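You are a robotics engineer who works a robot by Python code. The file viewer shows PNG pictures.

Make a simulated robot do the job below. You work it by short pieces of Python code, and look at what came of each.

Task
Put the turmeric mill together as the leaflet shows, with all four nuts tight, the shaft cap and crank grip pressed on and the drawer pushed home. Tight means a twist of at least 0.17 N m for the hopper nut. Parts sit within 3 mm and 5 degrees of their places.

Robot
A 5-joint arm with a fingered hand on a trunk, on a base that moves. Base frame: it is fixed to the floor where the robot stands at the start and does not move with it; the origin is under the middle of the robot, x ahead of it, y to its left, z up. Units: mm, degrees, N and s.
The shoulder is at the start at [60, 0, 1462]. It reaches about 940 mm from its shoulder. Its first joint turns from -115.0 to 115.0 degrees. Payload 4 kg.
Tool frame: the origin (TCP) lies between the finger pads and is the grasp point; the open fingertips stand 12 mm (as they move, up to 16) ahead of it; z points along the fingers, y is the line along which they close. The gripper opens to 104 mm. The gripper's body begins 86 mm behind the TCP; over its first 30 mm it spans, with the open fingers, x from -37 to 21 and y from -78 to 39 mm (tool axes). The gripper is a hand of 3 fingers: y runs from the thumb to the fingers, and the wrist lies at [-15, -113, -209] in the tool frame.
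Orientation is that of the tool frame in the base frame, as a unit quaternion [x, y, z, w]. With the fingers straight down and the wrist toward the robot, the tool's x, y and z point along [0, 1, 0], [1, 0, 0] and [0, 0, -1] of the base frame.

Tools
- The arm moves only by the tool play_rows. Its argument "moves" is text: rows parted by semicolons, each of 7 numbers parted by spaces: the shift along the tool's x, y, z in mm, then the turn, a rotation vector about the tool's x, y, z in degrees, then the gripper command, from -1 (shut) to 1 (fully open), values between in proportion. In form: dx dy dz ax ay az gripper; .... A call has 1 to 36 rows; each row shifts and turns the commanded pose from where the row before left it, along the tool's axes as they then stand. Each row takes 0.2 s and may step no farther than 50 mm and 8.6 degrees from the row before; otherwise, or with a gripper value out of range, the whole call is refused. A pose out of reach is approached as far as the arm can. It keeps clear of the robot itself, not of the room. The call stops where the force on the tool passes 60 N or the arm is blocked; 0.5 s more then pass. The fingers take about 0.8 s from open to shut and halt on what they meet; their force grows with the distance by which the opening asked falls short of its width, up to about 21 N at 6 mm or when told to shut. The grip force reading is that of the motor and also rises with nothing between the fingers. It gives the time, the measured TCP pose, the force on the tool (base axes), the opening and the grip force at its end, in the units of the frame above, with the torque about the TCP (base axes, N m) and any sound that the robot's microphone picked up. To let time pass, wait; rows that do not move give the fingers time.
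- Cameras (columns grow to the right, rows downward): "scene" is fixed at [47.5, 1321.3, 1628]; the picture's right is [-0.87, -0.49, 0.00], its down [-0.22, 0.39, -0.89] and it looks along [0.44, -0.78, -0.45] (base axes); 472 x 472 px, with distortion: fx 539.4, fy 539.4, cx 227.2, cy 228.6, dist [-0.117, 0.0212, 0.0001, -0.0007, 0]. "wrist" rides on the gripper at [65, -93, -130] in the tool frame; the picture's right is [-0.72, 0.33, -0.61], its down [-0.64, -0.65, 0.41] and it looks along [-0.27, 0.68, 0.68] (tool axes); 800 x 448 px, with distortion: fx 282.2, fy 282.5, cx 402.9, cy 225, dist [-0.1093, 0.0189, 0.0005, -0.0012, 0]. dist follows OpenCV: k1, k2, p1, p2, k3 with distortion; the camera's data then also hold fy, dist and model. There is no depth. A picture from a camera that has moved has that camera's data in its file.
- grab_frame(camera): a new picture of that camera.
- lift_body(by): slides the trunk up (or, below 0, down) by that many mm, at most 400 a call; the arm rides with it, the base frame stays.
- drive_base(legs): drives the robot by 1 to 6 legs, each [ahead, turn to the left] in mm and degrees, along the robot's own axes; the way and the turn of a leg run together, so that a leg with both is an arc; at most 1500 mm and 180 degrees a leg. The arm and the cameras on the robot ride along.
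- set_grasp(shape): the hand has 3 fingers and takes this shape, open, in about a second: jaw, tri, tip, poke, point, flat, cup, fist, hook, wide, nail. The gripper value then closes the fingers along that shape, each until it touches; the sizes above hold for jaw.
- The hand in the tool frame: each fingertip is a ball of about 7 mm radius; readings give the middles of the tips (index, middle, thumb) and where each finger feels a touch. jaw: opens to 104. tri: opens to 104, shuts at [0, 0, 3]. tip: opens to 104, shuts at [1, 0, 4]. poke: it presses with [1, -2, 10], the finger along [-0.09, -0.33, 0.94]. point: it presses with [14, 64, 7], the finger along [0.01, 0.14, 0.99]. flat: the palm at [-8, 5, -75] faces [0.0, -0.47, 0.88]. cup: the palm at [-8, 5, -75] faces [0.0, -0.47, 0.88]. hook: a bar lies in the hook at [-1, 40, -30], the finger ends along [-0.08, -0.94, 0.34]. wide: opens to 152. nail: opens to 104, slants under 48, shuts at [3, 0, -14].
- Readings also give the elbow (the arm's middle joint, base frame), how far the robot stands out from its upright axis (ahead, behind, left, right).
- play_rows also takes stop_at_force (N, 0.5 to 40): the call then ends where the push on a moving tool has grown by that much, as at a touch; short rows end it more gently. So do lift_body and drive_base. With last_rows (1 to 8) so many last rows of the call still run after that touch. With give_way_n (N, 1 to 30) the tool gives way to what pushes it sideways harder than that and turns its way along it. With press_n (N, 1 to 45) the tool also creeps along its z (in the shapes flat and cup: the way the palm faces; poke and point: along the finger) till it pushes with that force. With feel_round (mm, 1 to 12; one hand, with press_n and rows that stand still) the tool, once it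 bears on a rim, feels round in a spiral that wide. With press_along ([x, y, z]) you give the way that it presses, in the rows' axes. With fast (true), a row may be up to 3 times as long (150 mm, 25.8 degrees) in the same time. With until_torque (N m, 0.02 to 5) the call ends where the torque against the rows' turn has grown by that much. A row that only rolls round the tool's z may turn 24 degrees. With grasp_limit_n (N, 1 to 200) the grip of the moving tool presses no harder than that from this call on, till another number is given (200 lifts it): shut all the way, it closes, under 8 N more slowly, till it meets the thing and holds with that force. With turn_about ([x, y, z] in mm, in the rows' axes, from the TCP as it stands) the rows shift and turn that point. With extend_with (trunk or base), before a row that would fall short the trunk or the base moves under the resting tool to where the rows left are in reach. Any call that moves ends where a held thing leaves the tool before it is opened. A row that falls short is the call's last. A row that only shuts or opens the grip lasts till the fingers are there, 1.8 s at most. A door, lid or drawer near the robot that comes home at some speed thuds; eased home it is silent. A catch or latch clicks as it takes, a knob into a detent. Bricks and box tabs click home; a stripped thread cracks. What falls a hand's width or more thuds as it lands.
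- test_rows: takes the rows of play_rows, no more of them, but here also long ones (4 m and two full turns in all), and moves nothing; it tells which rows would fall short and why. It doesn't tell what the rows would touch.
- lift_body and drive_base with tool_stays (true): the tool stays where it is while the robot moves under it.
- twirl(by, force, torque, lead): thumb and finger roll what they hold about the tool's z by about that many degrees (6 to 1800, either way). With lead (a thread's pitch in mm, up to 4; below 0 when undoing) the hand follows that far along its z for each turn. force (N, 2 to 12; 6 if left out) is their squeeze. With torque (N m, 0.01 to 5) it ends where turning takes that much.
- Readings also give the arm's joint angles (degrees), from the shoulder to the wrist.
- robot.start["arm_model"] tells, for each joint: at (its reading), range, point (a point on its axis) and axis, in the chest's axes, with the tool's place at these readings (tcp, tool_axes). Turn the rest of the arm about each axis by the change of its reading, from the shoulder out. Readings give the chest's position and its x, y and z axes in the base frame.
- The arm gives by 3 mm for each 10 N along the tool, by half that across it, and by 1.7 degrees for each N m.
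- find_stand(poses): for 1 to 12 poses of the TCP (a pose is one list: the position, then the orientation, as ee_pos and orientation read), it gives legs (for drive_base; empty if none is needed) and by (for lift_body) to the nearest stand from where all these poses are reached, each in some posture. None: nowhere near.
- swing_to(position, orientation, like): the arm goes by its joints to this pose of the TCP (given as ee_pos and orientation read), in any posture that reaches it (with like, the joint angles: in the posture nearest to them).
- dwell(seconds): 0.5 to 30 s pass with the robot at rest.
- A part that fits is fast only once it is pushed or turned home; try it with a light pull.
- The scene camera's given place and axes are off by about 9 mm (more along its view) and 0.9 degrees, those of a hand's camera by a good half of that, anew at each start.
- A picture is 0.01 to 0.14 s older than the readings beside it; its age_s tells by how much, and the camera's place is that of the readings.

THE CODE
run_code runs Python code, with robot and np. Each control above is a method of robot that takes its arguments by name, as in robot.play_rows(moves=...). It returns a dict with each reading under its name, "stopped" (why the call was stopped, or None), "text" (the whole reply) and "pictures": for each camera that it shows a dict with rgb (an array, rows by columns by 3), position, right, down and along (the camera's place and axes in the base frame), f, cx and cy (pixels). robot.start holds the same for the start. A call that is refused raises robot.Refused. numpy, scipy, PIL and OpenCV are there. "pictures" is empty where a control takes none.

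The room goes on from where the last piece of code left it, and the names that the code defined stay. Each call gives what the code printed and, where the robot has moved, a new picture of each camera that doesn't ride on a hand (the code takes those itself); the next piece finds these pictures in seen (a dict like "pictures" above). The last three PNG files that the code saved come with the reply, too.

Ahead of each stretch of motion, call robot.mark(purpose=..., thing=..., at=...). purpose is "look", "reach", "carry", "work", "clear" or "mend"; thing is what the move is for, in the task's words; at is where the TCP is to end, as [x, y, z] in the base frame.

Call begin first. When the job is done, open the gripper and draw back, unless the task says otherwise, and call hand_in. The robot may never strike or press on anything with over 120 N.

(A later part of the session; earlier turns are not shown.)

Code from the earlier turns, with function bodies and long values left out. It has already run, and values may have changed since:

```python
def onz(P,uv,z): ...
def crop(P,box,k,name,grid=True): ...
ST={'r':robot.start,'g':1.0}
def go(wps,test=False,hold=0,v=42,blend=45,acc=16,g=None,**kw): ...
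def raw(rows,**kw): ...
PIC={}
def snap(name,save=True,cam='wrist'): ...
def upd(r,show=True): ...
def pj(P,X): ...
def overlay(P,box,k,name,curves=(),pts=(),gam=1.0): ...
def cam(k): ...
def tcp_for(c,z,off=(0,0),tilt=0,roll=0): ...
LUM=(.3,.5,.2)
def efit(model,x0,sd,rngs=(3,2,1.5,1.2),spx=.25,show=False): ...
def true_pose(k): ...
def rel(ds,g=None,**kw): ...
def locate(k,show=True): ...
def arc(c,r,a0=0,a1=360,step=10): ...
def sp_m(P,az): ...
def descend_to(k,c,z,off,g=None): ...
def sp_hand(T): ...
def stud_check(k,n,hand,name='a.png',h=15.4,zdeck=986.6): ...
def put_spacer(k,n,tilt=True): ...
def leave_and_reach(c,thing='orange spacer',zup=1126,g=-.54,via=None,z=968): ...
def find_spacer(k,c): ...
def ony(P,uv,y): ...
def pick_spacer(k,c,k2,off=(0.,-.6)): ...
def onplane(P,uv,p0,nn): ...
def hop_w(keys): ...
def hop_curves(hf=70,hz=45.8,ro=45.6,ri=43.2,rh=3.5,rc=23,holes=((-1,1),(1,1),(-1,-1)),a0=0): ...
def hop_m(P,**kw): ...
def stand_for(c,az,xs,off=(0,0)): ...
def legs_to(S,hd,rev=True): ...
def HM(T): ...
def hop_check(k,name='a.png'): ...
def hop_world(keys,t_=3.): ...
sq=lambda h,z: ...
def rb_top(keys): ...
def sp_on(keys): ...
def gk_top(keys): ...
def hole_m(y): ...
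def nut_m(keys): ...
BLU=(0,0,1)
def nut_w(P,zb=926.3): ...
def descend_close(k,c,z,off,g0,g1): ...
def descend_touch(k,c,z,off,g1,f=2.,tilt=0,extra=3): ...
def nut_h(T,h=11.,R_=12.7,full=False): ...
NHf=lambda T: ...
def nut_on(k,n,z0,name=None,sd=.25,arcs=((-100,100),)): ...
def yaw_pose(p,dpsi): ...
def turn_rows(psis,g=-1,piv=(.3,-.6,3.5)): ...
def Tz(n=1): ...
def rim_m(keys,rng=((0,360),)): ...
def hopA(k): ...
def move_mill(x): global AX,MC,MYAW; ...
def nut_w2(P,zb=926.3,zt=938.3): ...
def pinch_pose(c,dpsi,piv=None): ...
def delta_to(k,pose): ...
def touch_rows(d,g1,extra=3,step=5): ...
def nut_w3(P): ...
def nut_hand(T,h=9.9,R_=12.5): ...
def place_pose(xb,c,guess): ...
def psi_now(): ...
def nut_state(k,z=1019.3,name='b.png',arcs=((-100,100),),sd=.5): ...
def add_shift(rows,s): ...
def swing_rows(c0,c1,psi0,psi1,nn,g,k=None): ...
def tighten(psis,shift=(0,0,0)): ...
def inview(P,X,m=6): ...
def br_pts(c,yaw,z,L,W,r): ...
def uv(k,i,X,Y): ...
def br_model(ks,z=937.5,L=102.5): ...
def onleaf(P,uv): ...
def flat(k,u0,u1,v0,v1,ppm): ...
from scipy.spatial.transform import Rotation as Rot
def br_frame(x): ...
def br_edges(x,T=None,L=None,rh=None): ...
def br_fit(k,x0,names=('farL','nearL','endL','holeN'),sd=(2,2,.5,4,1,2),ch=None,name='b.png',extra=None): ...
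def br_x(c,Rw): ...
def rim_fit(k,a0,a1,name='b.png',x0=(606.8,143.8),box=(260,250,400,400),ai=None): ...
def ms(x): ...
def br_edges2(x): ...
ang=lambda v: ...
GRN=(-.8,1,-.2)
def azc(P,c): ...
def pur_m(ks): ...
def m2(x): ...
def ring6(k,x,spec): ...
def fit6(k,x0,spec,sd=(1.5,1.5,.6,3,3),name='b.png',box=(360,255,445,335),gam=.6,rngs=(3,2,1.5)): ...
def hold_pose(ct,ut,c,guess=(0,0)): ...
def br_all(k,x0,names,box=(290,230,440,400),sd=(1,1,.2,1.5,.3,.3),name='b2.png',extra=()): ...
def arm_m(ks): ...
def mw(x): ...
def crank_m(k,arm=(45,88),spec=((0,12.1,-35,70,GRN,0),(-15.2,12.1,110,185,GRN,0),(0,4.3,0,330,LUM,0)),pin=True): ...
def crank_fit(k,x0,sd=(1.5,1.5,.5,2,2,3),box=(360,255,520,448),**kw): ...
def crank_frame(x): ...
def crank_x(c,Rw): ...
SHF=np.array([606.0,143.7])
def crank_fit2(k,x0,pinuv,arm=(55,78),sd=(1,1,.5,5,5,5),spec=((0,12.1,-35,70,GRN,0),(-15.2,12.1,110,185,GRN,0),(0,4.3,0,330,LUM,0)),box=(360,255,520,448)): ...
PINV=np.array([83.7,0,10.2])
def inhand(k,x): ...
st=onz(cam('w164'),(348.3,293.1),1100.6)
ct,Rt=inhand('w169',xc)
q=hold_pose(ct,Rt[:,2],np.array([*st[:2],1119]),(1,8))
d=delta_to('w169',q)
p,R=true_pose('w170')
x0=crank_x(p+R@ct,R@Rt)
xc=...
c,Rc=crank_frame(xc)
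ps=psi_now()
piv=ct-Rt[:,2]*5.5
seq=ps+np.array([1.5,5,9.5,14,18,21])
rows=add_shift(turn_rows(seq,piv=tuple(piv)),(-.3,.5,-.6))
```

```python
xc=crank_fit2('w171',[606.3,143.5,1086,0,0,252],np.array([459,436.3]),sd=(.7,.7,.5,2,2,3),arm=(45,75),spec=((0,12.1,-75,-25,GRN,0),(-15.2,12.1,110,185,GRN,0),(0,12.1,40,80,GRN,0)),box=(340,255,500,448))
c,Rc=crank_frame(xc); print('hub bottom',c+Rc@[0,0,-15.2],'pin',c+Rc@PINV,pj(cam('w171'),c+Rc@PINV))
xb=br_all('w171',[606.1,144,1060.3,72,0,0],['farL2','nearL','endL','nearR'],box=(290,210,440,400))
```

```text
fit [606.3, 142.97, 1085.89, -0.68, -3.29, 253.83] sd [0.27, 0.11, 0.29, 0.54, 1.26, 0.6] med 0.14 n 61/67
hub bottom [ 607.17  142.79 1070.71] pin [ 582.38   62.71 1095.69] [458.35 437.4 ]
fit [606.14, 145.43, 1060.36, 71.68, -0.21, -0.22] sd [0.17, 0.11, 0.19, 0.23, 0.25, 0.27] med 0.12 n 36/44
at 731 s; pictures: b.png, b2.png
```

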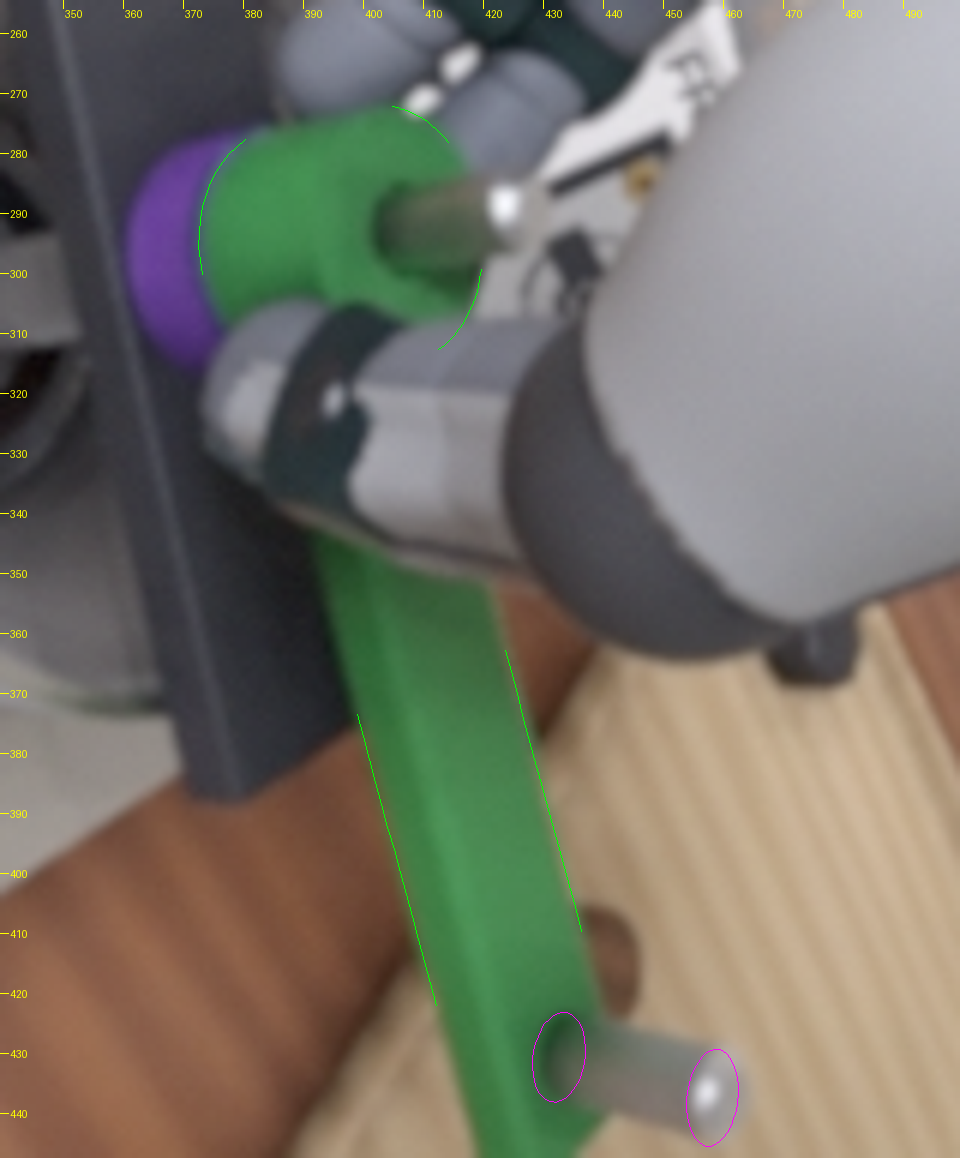

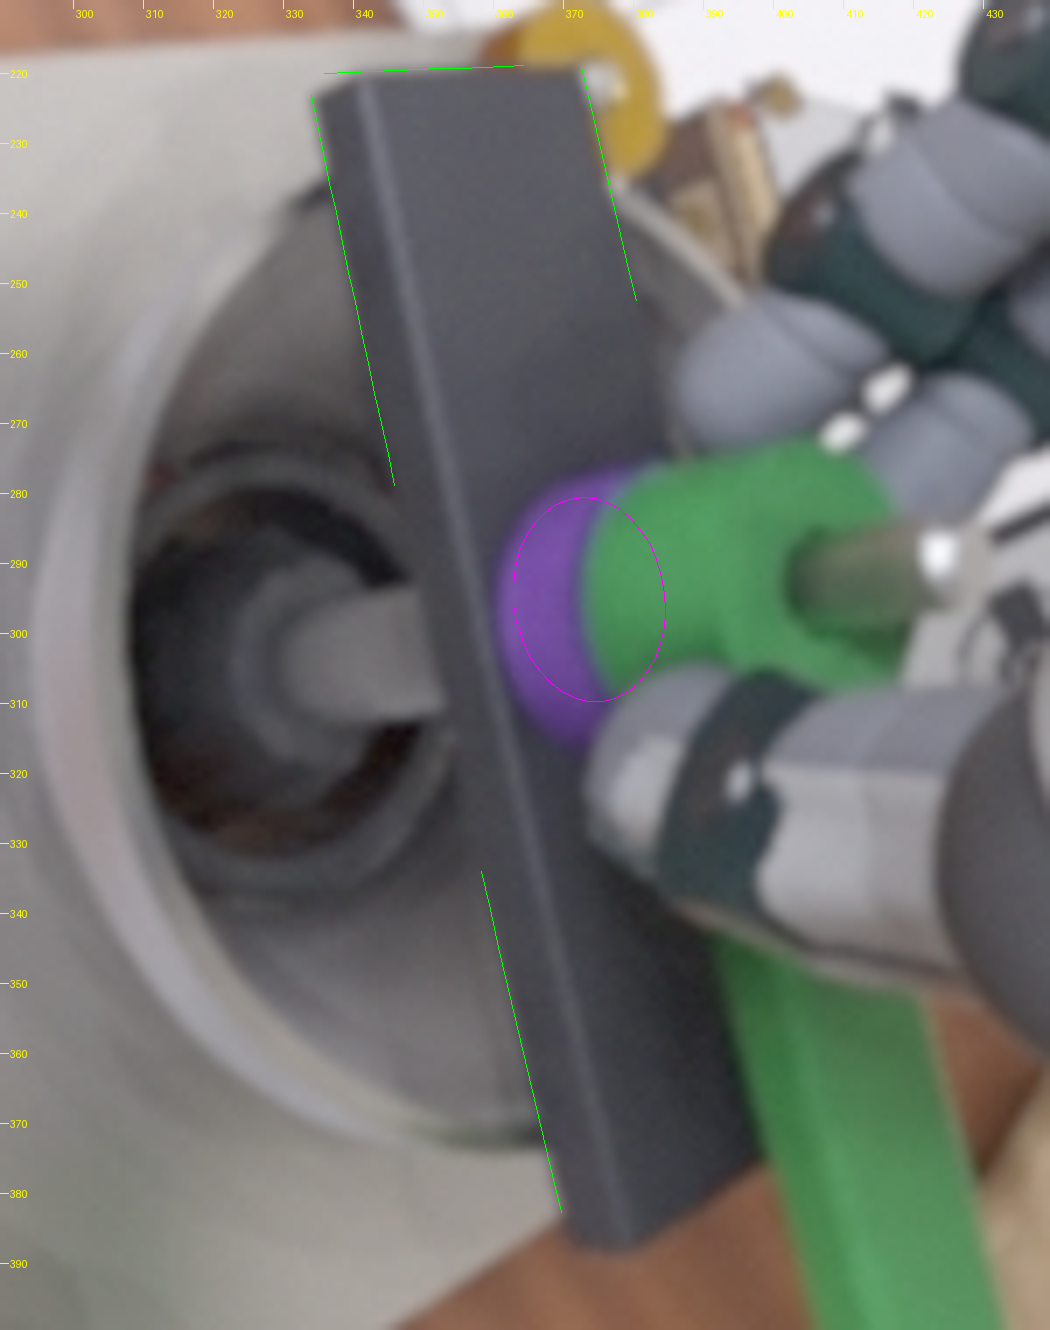

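```python
robot.mark(purpose='clear',thing='crank',at=[620,105,1130])
r=rel([(0,0,0,0,0,-.36),(0,0,3,0,0,-.3),(0,0,14,0,2,-.3),(1,-2,18,0,5,-.3),(6,-14,10,-.5,6,-.3),(8,-20,2,-.5,4,-.3)])
snap('w172'); locate('w172')
xc=crank_fit2('w172',[606.3,143.5,1085.8,0,0,253.8],None,sd=(.7,.7,.5,2,2,3),arm=(20,70),spec=((0,12.1,-110,-35,GRN,0),(-15.2,12.1,110,250,GRN,0),(0,12.1,40,80,GRN,0)),box=(260,255,420,448))
c,Rc=crank_frame(xc); print('hub bottom',c+Rc@[0,0,-15.2],'pin',c+Rc@PINV,pj(cam('w172'),c+Rc@PINV))
```

```text
t 733.3 p [ 623.8  109.1 1133.3] az/tilt/roll 2.6 -0.1 -0.1 F [-0.5, 0.6, 0.2] T [-0.01, 0.02, -0.03] w 35.4 gf 0.0 | stopped: None
    joints allow a turn about the tool's z of: [0.0, 0.0]
leaflet 333 med 0.03 d [-0.63, 0.26, -0.46, 0.04, 0.06, 0.09] TCP [ 622.32  109.85 1131.57]
fit [606.31, 141.81, 1086.98, 1.89, 0.03, 254.68] sd [0.23, 0.12, 0.34, 0.59, 0.85, 0.25] med 0.16 n 67/67
hub bottom [ 606.3   142.31 1071.79] pin [ 584.2    60.79 1094.52] [399.44 398.08]
at 733 s; pictures: scene, w172.png, b.png
```

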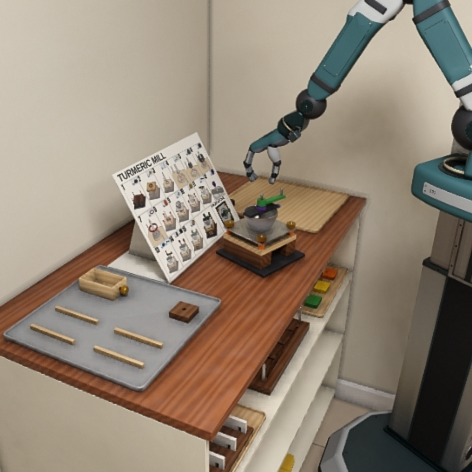

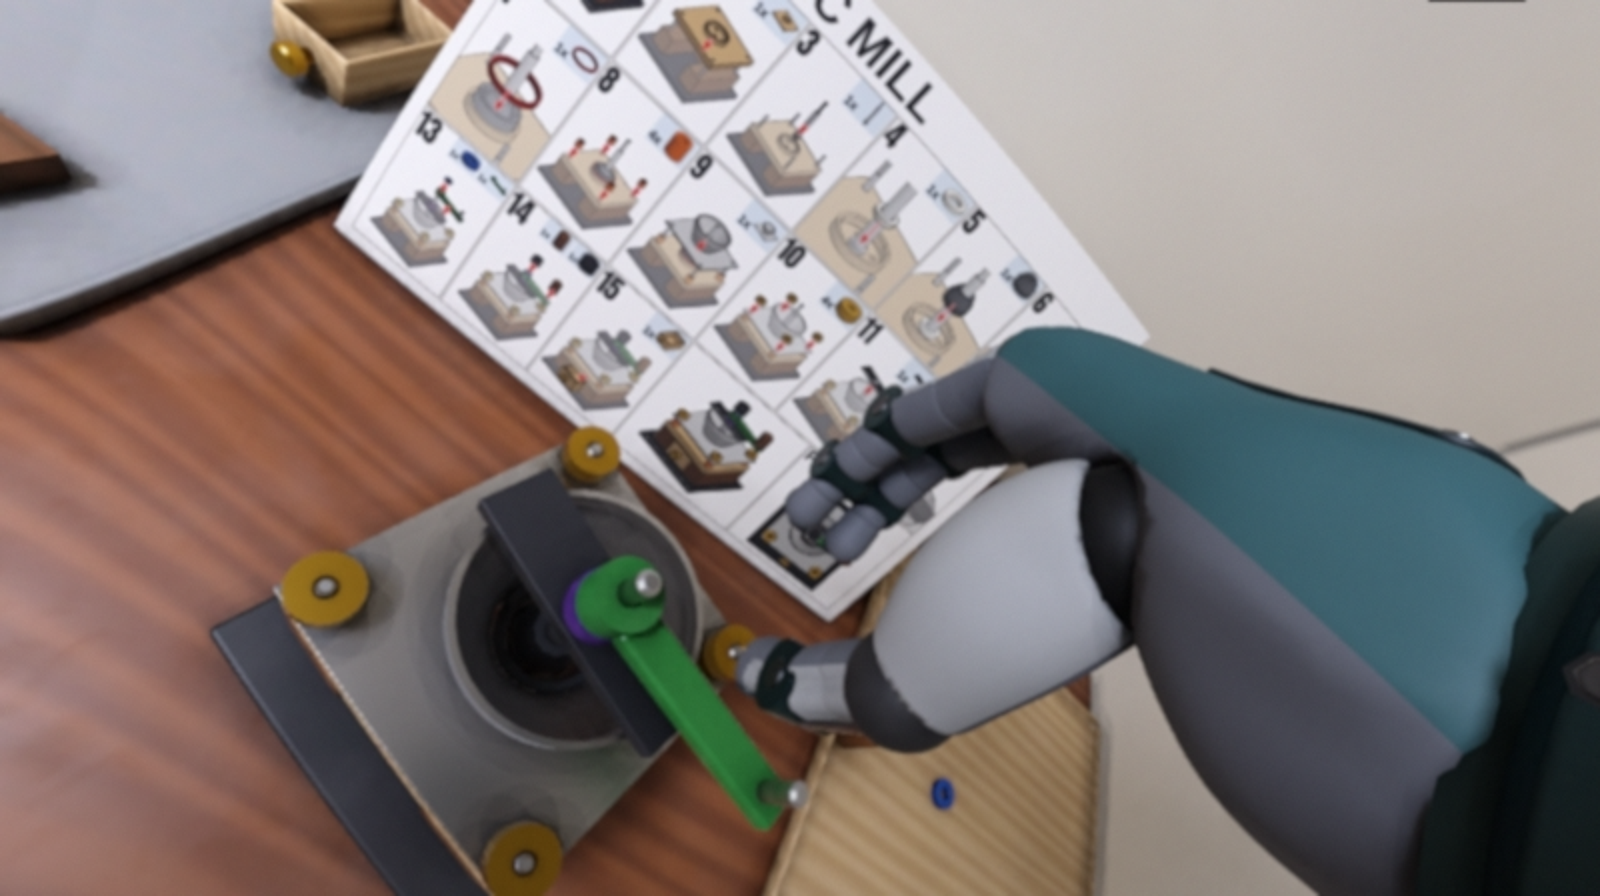

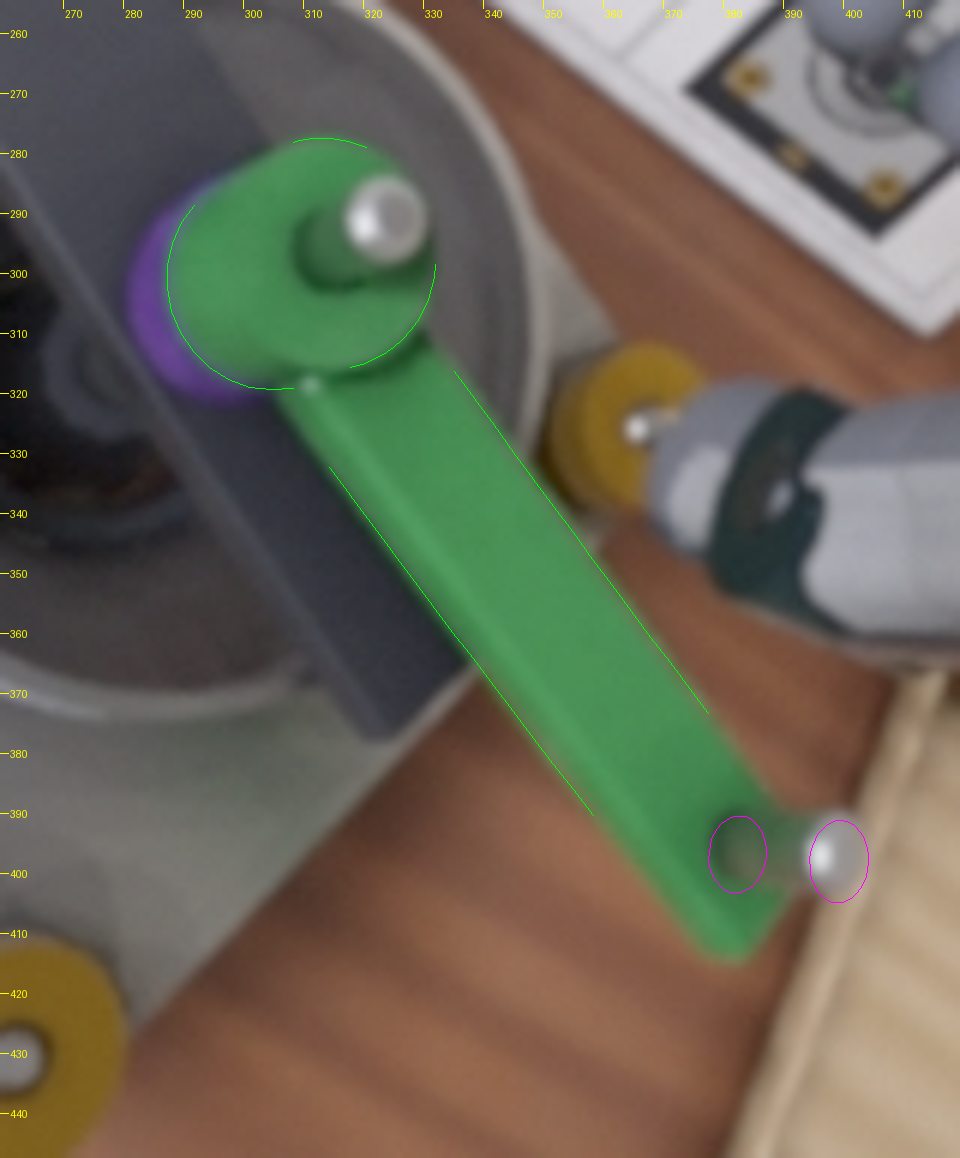

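```python
print('shaft top',onz(cam('w172'),(324,291),1100.6))
WB=np.array([700.1,-177.4]); NOFF=(2.5,-.7)
robot.mark(purpose='reach',thing='blue washer',at=[699,-179,919])
upd(robot.set_grasp(shape='nail')); ST['g']=1
t=tcp_for(WB,943,NOFF)
r=go([(655,-10,1115,0,0,.3),(695,-160,985,0,0,-.3),(*t,0,0,-.38)],v=42,acc=14); print(r['fingertips'])
snap('w173')
P=cam('w173')
def mw(x):
    c=np.array([x[0],x[1],930.6]); a_=azc(P,c); return [(P,arc(c,11.2,a_-80,a_+80,10),0,BLU),(P,arc(c-[0,0,4],11.2,a_+100,a_+260,10),0,BLU)]
xw=efit(mw,WB,[2,2],rngs=(3,2,1.5),show=True); u=pj(P,np.array([*xw,930.]))
overlay(PIC['w173'],(u[0]-45,u[1]-45,u[0]+65,u[1]+45),9,'b.png',[pj(P,X) for _,X,_,_ in mw(xw)],gam=.7)
```

```text
shaft top [ 606.68  141.63 1100.6 ]
t 734.2 p [ 622.1  108.6 1132.4] az/tilt/roll 2.6 -0.1 -0.1 F [-0.2, -0.8, 0.1] T [-0.03, -0.01, 0.0] w 96.8 gf 0.1 | stopped: None
t 737.4 p [ 699.3 -180.1  942. ] az/tilt/roll -24.7 0.3 0.1 F [-0.3, 0.6, 1.5] T [0.0, 0.0, 0.01] w 33.3 gf 0.1 | stopped: None
    joints allow a turn about the tool's z of: [0.0, 0.0]
[[2.4, 24.2, -14.9], [-9.5, -3.4, -47.9], [0.9, -23.6, -14.5]]
fit [700.36, -177.37] sd [0.09, 0.08] med 0.24 n 22/34
at 737 s; pictures: scene, w173.png, b.png
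```

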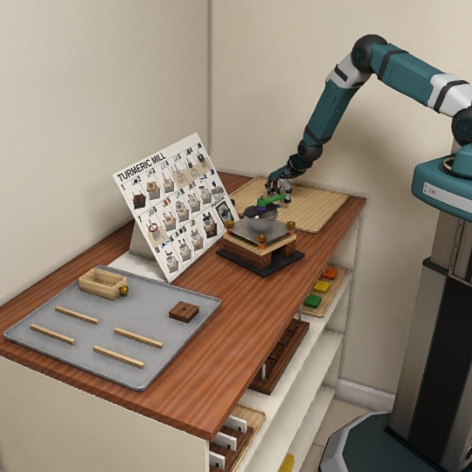

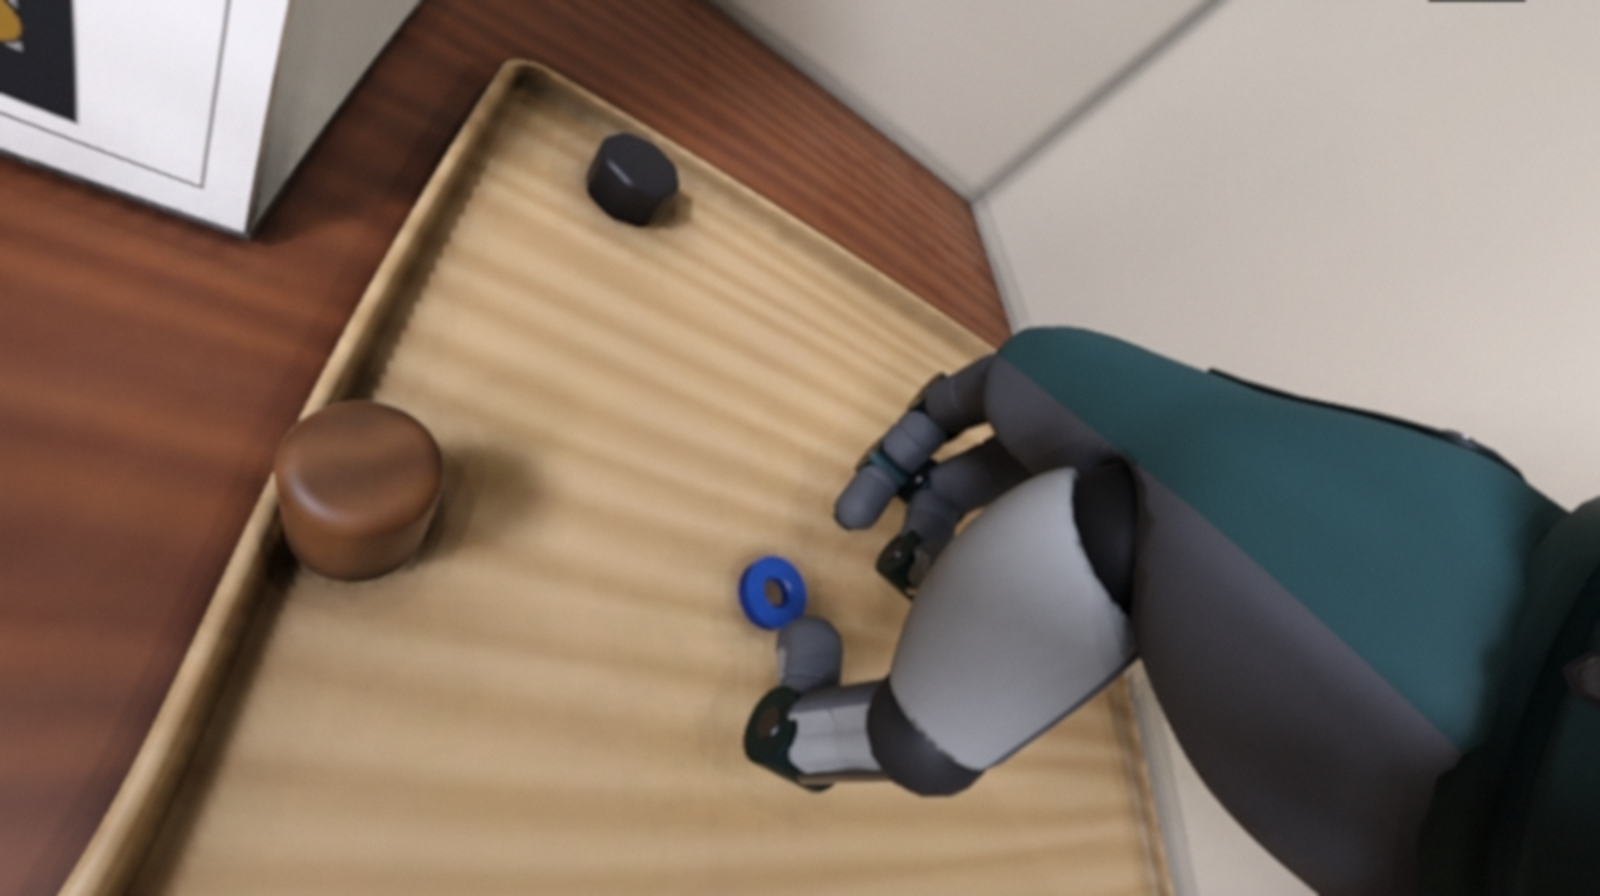

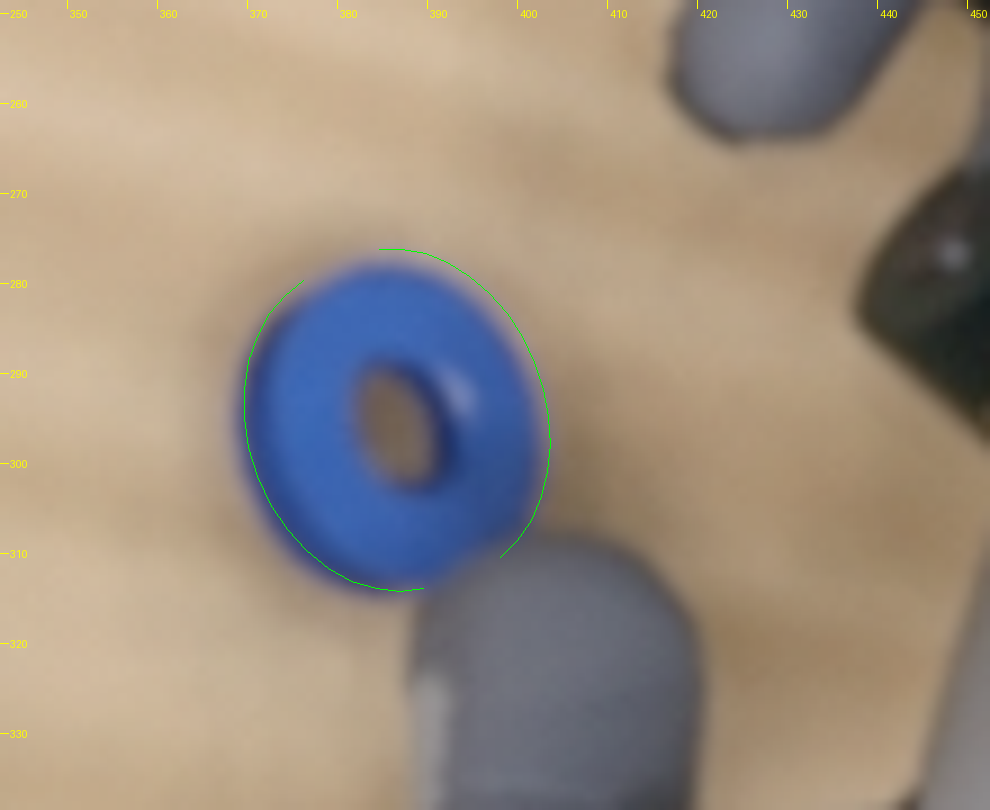

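```python
RED1=(1,0,0)
def wash_fit(k,x0,a1=80,name='b.png'):
    P=cam(k)
    def mw(x):
        c=np.array([x[0],x[1],930.6]); a_=azc(P,c); return [(P,arc(c,x[2],a_-50,a_+a1,10),0,RED1),(P,arc(c-[0,0,4],x[2],a_+100,a_+230,10),0,RED1)]
    xw=efit(mw,[*x0,11],[2,2,.3],rngs=(3,2,1.5),show=True); u=pj(P,np.array([*xw[:2],930.]))
    if name: overlay(PIC[k],(u[0]-45,u[1]-45,u[0]+65,u[1]+45),9,name,[pj(P,X) for _,X,_,_ in mw(xw)],gam=.7)
    return xw
xw=wash_fit('w173',(699.7,-177.1),name=None)
NOFF=(2.0,-.2)
t=tcp_for(xw[:2],922.8,NOFF); d=delta_to('w173',[*t,0,0]); print(d)
r=rel([(d[0]*.6,d[1]*.6,d[2]*.4,d[3],d[4],-.38),(d[0]*.4,d[1]*.4,d[2]*.35,0,0,-.38),(0,0,d[2]*.25,0,0,-.38)],stop_at_force=3); print(r['fingertips'])
snap('w174',save=False); xw=wash_fit('w174',xw[:2]); p,R=true_pose('w174'); print(p,R.T@(np.array([*xw[:2],928.5])-p))
```

```text
fit [699.43, -176.76, 10.96] sd [0.06, 0.05, 0.04] med 0.10 n 28/28
[ -0.92   0.98 -18.65  -0.32  -0.14]
t 738.6 p [ 699.3 -178.8  923.4] az/tilt/roll -24.7 -0.4 -0.0 F [-0.3, -0.2, 0.5] T [0.04, -0.02, 0.01] w 33.3 gf 0.0 | stopped: None
    joints allow a turn about the tool's z of: [0.0, 0.0]
[[2.4, 24.2, -14.9], [-9.5, -3.4, -47.9], [1.0, -24.5, -14.8]]
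fit [700.27, -177.63, 11.04] sd [0.05, 0.05, 0.04] med 0.12 n 28/28
[ 699.38 -178.87  922.84] [ 1.5   0.25 -5.66]
at 739 s; pictures: scene, b.png
```

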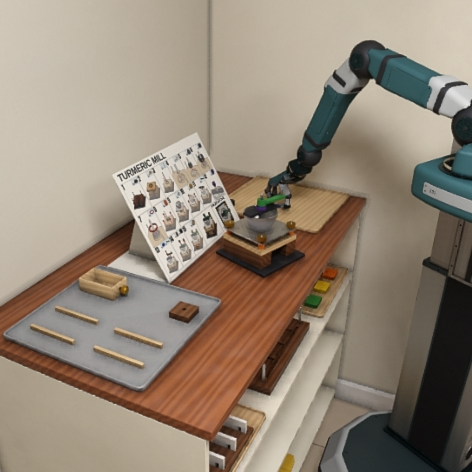

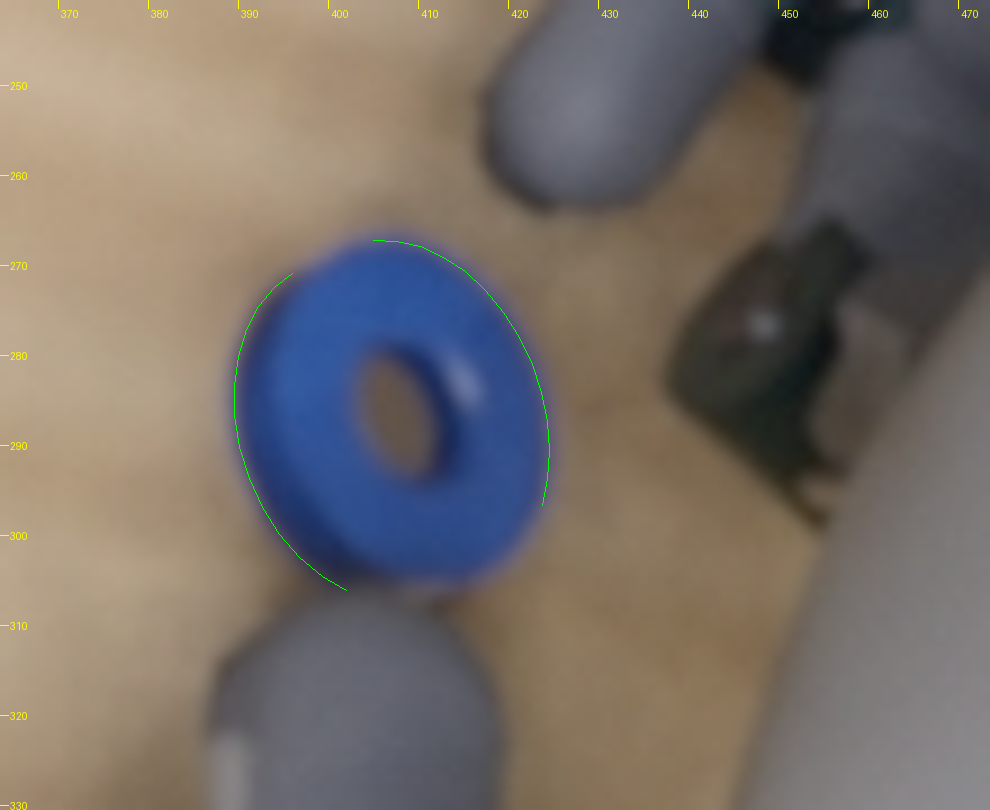

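```python
r=raw([(0,0,0,0,0,0,-.38)]*4,press_n=3)
r=raw([(0,0,0,0,0,0,-1)]*3,press_n=3,grasp_limit_n=5); print(r['fingertips'])
robot.mark(purpose='carry',thing='blue washer',at=[606,140,1090])
r=rel([(0,0,8,0,0,-1)]*3); print(r['fingertips'])
snap('w175')
crop(PIC['w175'],(370,240,470,340),9,'b.png')
```

```text
t 739.8 p [ 698.  -179.5  918.3] az/tilt/roll -24.8 -0.3 -0.1 F [-0.9, -0.1, 0.3] T [0.0, 0.0, 0.0] w 33.3 gf 0.1 | stopped: None
    mean force: [0.2, -0.42, 0.14]
    touch: [[4.5, 20.1, -7.3], -, -]
    joints allow a turn about the tool's z of: [0.0, 0.0]
t 742.0 p [ 697.4 -178.6  920. ] az/tilt/roll -24.8 -0.3 -0.1 F [-1.1, 0.3, 3.9] T [0.02, -0.01, -0.01] w 14.5 gf 5.2 | stopped: None
    mean force: [-0.73, 0.13, 3.91]
    touch: [[-0.3, 6.7, -7.8], -, [1.3, -14.7, -10.0]]
    joints allow a turn about the tool's z of: [0.0, 0.0]
[[3.1, 11.4, -12.8], [-8.5, -4.5, -54.0], [2.5, -18.4, -15.3]]
t 743.0 p [ 699.4 -179.1  942.5] az/tilt/roll -24.7 -0.3 -0.1 F [-0.2, -0.2, 0.2] T [-0.03, 0.0, 0.03] w 13.7 gf 4.7 | stopped: None
    touch: [[-0.6, 6.6, -7.8], -, [-0.4, -13.7, -7.7]]
    joints allow a turn about the tool's z of: [0.0, 0.0]
[[3.1, 11.4, -12.8], [-9.1, -3.1, -56.6], [2.5, -18.4, -15.3]]
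at 743 s; pictures: scene, w175.png, b.png
```

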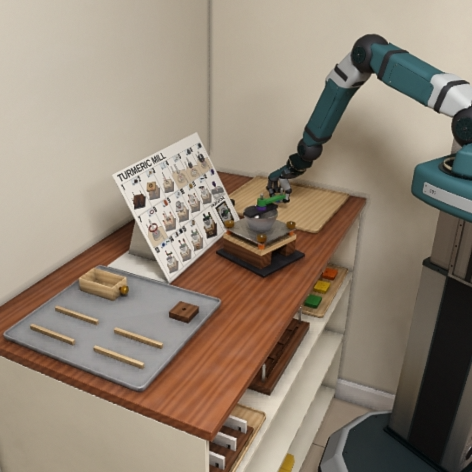

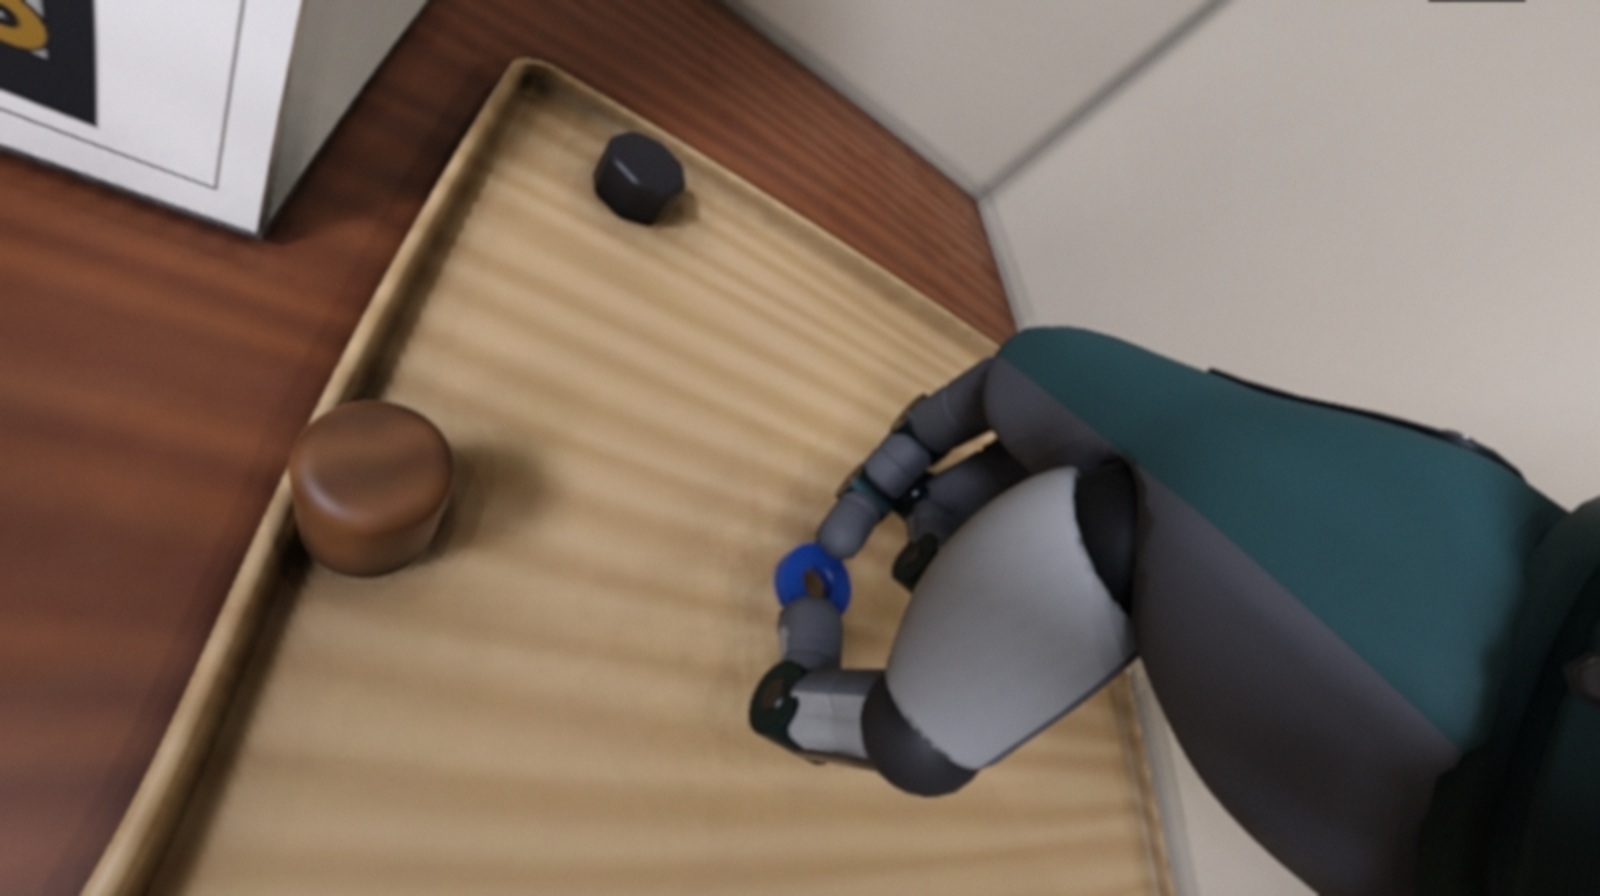

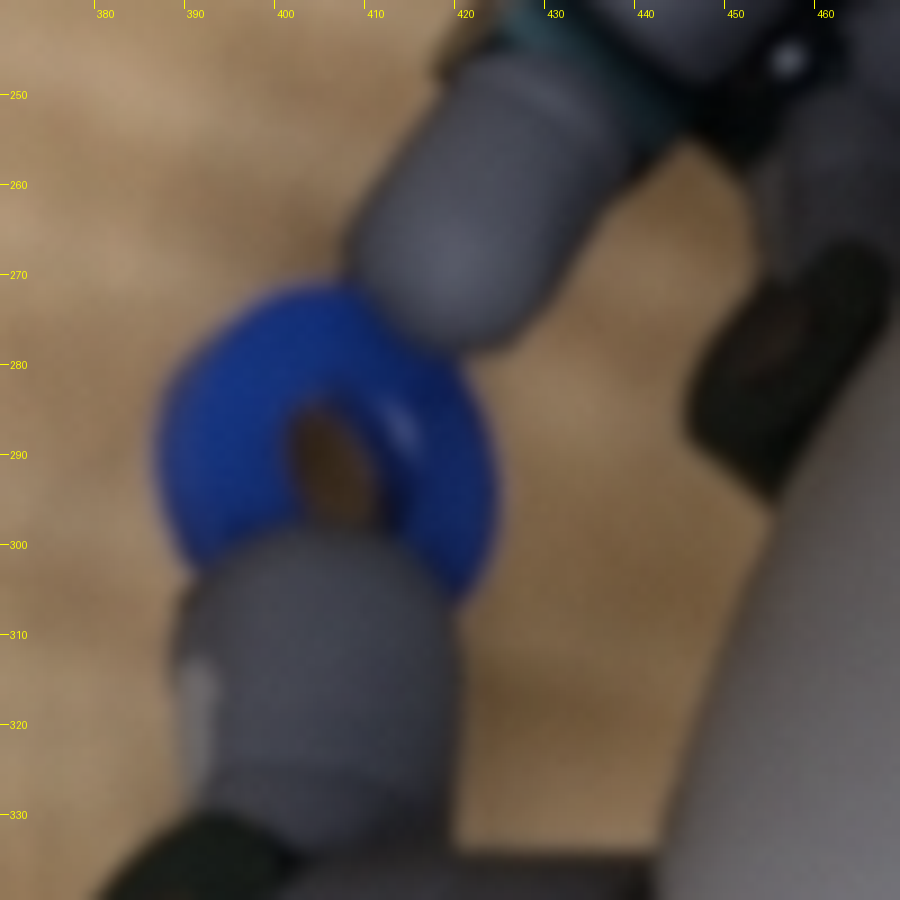

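```python
WSPEC=[(0,11,15,60,RED1,0),(-4,11,125,200,RED1,0),(0,11,-75,-45,RED1,0),(0,4.5,140,250,BLU,0)]
p,R=true_pose('w175'); c0=p+R@[1.5,-3.6,-10.2]
x6=fit6('w175',[*c0,0,0],WSPEC,sd=(1.5,1.5,.7,4,4),box=(370,255,445,325))
def inhand6(k,x):
    p,R=true_pose(k); return R.T@(np.array(x[:3])-p), R.T@Rot.from_euler('xy',x[3:5],degrees=True).as_matrix()[:,2]
ct,ut=inhand6('w175',x6); print(ct,ut)
```

```text
fit [696.51, -174.24, 952.04, -5.15, 0.94] sd [0.18, 0.34, 0.44, 0.78, 0.73] med 0.13 n 48/52
[  2.6   -4.45 -10.12] [ 0.09 -0.03 -1.  ]
at 743 s; pictures: b.png
```

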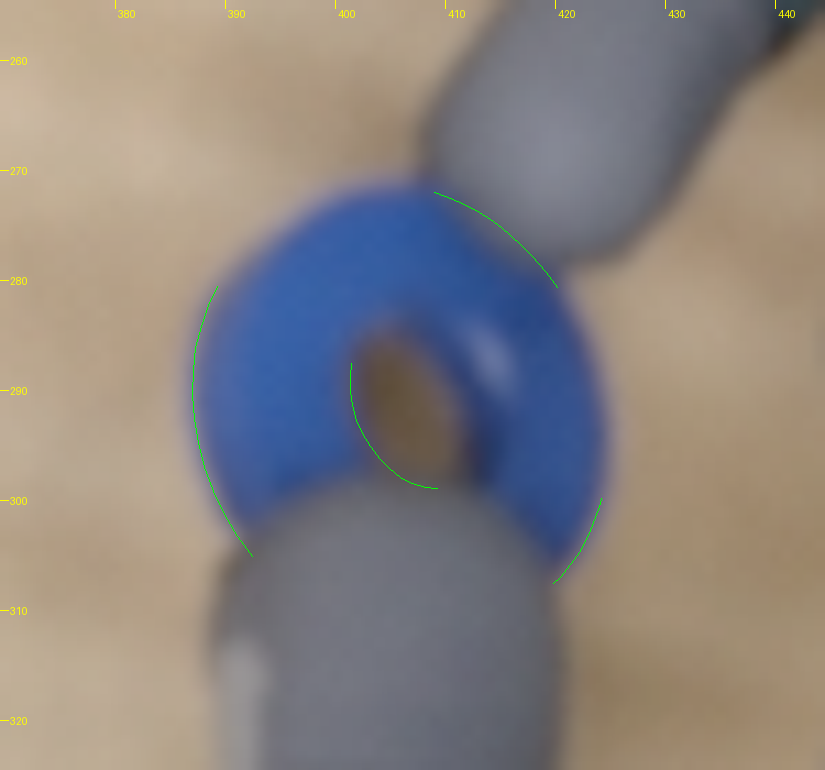

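```python
WSPEC=[(0,11,-62,5,RED1,0),(0,11,62,95,RED1,0),(-4,11,112,190,RED1,0),(0,4.5,105,215,BLU,0)]
x6=fit6('w175',[*x6[:3],0,0],WSPEC,sd=(1.5,1.5,.7,4,4),box=(370,255,445,325),name='b2.png')
ct,ut=inhand6('w175',x6); print(ct,ut)
STP=np.array([606.6,141.8])
ut2=ut*[.6,.6,1]; ut2/=np.linalg.norm(ut2)
q=hold_pose(ct,ut2,np.array([*STP,1113.]),(0,0)); print(q)
r=go([(697,-172,985,0,0,-1),(670,-60,1095,q[3],q[4],-1),(625,85,1122,q[3],q[4],-1),(q[0]+1,q[1]-4,1112,q[3],q[4],-1),(*q,-1)],v=38,acc=10,blend=25)
print(r['fingertips'])
snap('w176'); locate('w176')
p,R=true_pose('w176'); u_=R@ut
x6=fit6('w176',[*(p+R@ct),-np.degrees(u_[1]),np.degrees(u_[0])],WSPEC,sd=(1,1,.4,2,2),box=(350,255,445,335))
```

```text
fit [696.48, -174.43, 951.82, -5.85, 0.27] sd [0.21, 0.33, 0.43, 0.6, 0.89] med 0.13 n 52/52
[ 2.41 -4.39 -9.9 ] [ 0.09 -0.04 -0.99]
[ 610.77  140.07 1102.87   -1.39    5.61]
t 746.7 p [ 610.6  141.1 1101.5] az/tilt/roll 6.1 -1.4 5.7 F [-0.1, 0.2, -0.4] T [-0.02, 0.0, 0.01] w 13.8 gf 5.2 | stopped: None
    touch: [[-1.2, 5.0, -6.6], -, [2.1, -14.6, -8.5]]
    joints allow a turn about the tool's z of: [0.0, 0.0]
[[3.1, 11.0, -13.3], [-9.1, -3.1, -56.6], [2.4, -20.5, -14.4]]
leaflet 323 med 0.03 d [0.05, -1.55, 1.1, -0.02, -0.0, -0.01] TCP [ 610.01  139.49 1101.93]
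fit [604.48, 141.55, 1112.11, -7.16, -1.33] sd [0.24, 0.16, 0.34, 0.8, 0.88] med 0.22 n 49/52
at 747 s; pictures: scene, b2.png, w176.png, b.png
```

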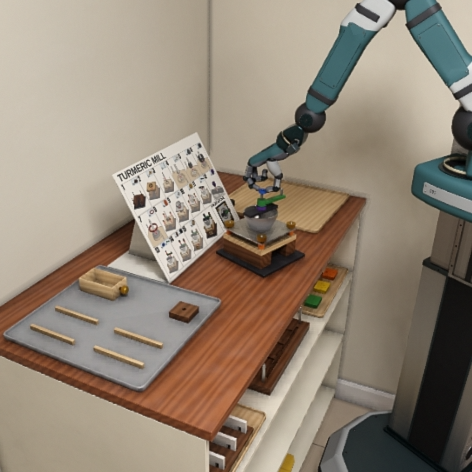

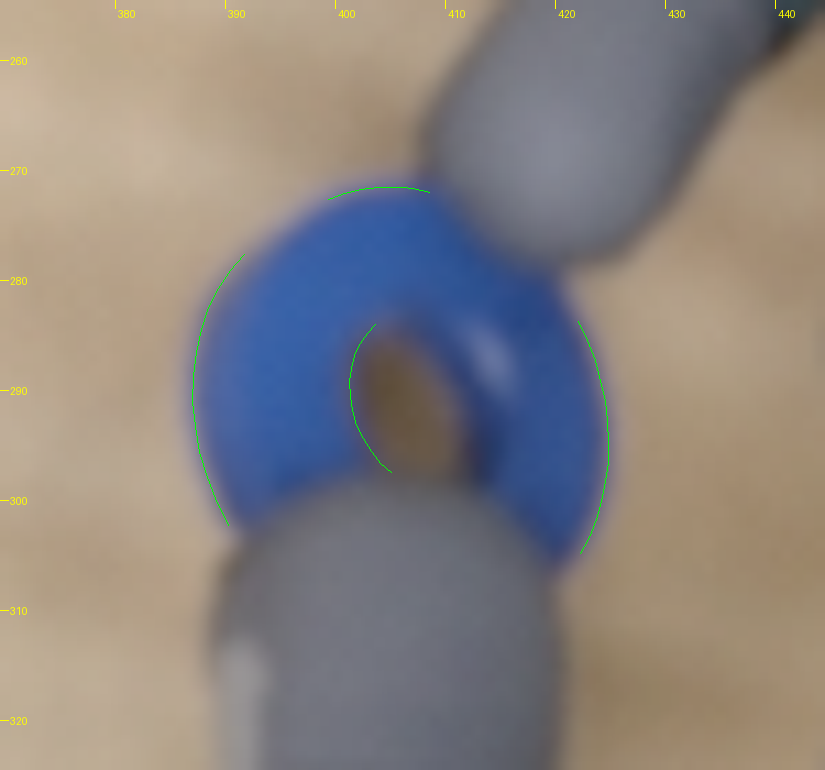

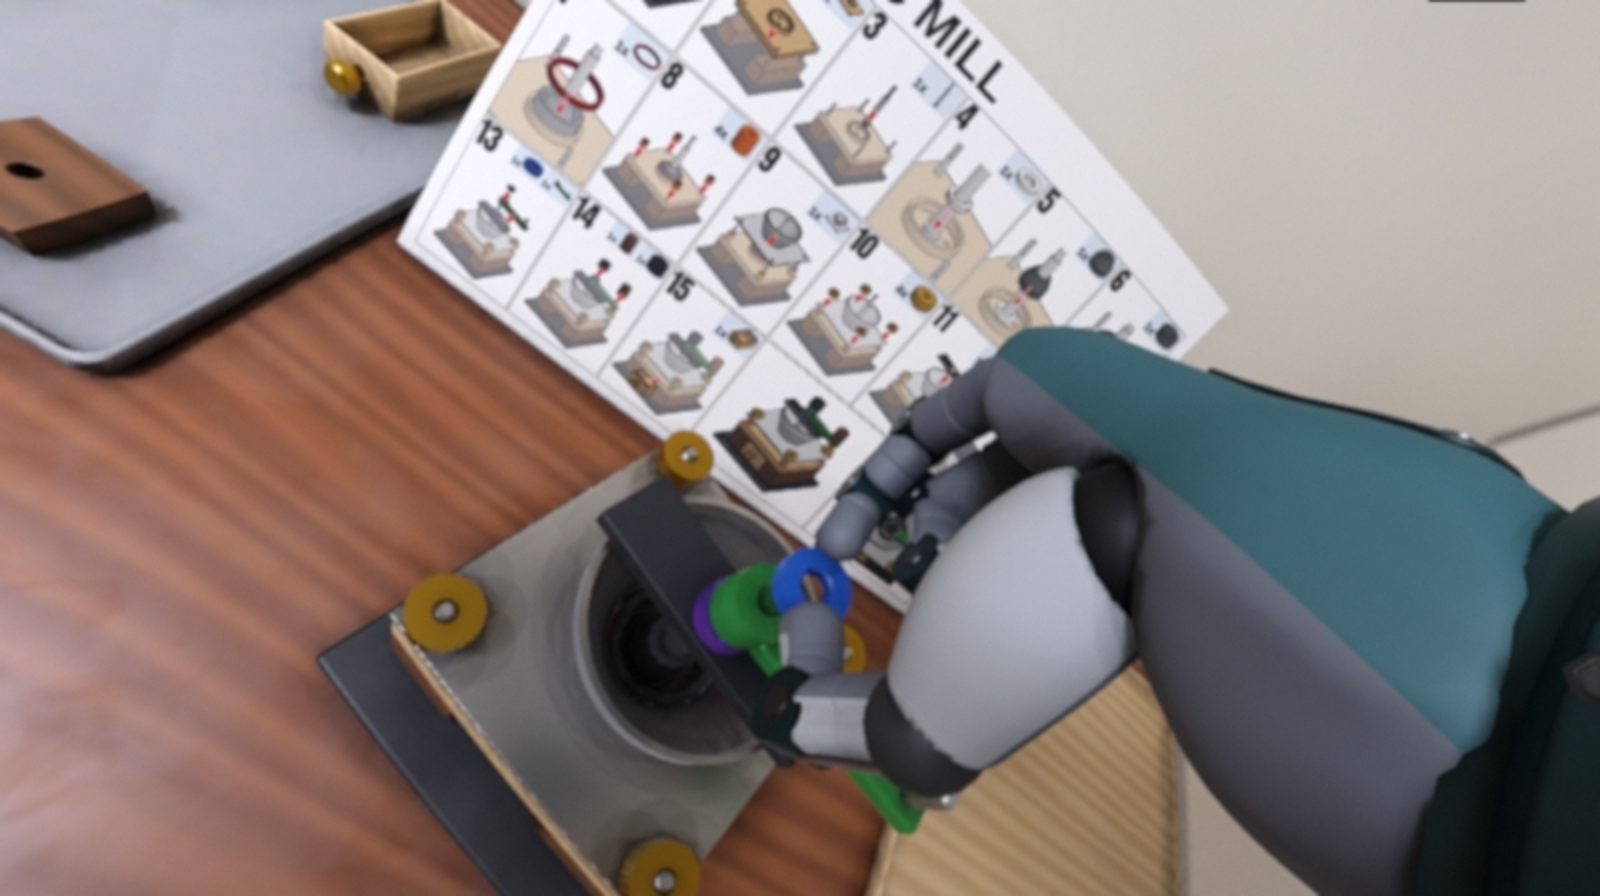

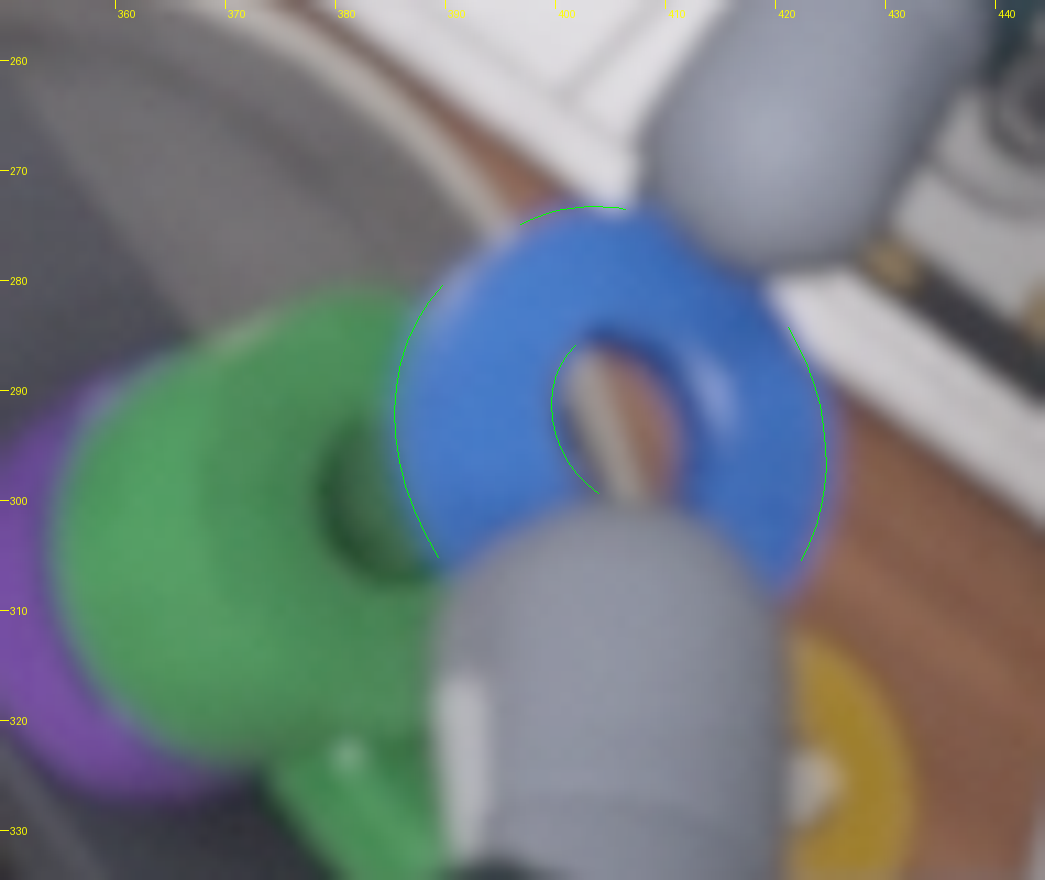

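```python
WSPEC2=[(0,11.15,-62,5,BLU,0),(0,11.15,62,95,BLU,0),(-4,11.15,112,190,BLU,0),(0,4.5,105,215,BLU,0),(-4,4.35,-50,60,BLU,0)]
x6=fit6('w176',x6,WSPEC2,sd=(1,1,.4,4,4),box=(350,255,445,335),name='b2.png')
HS2=[(0,12.1,75,105,GRN,0),(-15.2,12.1,110,250,GRN,0),(0,4.3,120,240,LUM,0)]
xh=fit6('w176',[606.3,141.9,1086.5,1.8,0],HS2,sd=(1,1,.5,.5,.5),box=(340,255,435,335))
print(BLU)
```

```text
fit [604.34, 141.79, 1112.6, -12.13, 1.28] sd [0.2, 0.13, 0.29, 0.81, 0.76] med 0.21 n 60/65
fit [606.31, 141.47, 1086.45, 2.54, 0.08] sd [0.23, 0.13, 0.42, 0.35, 0.39] med 0.13 n 38/39
(0, 0, 1)
at 747 s; pictures: b2.png, b.png
```

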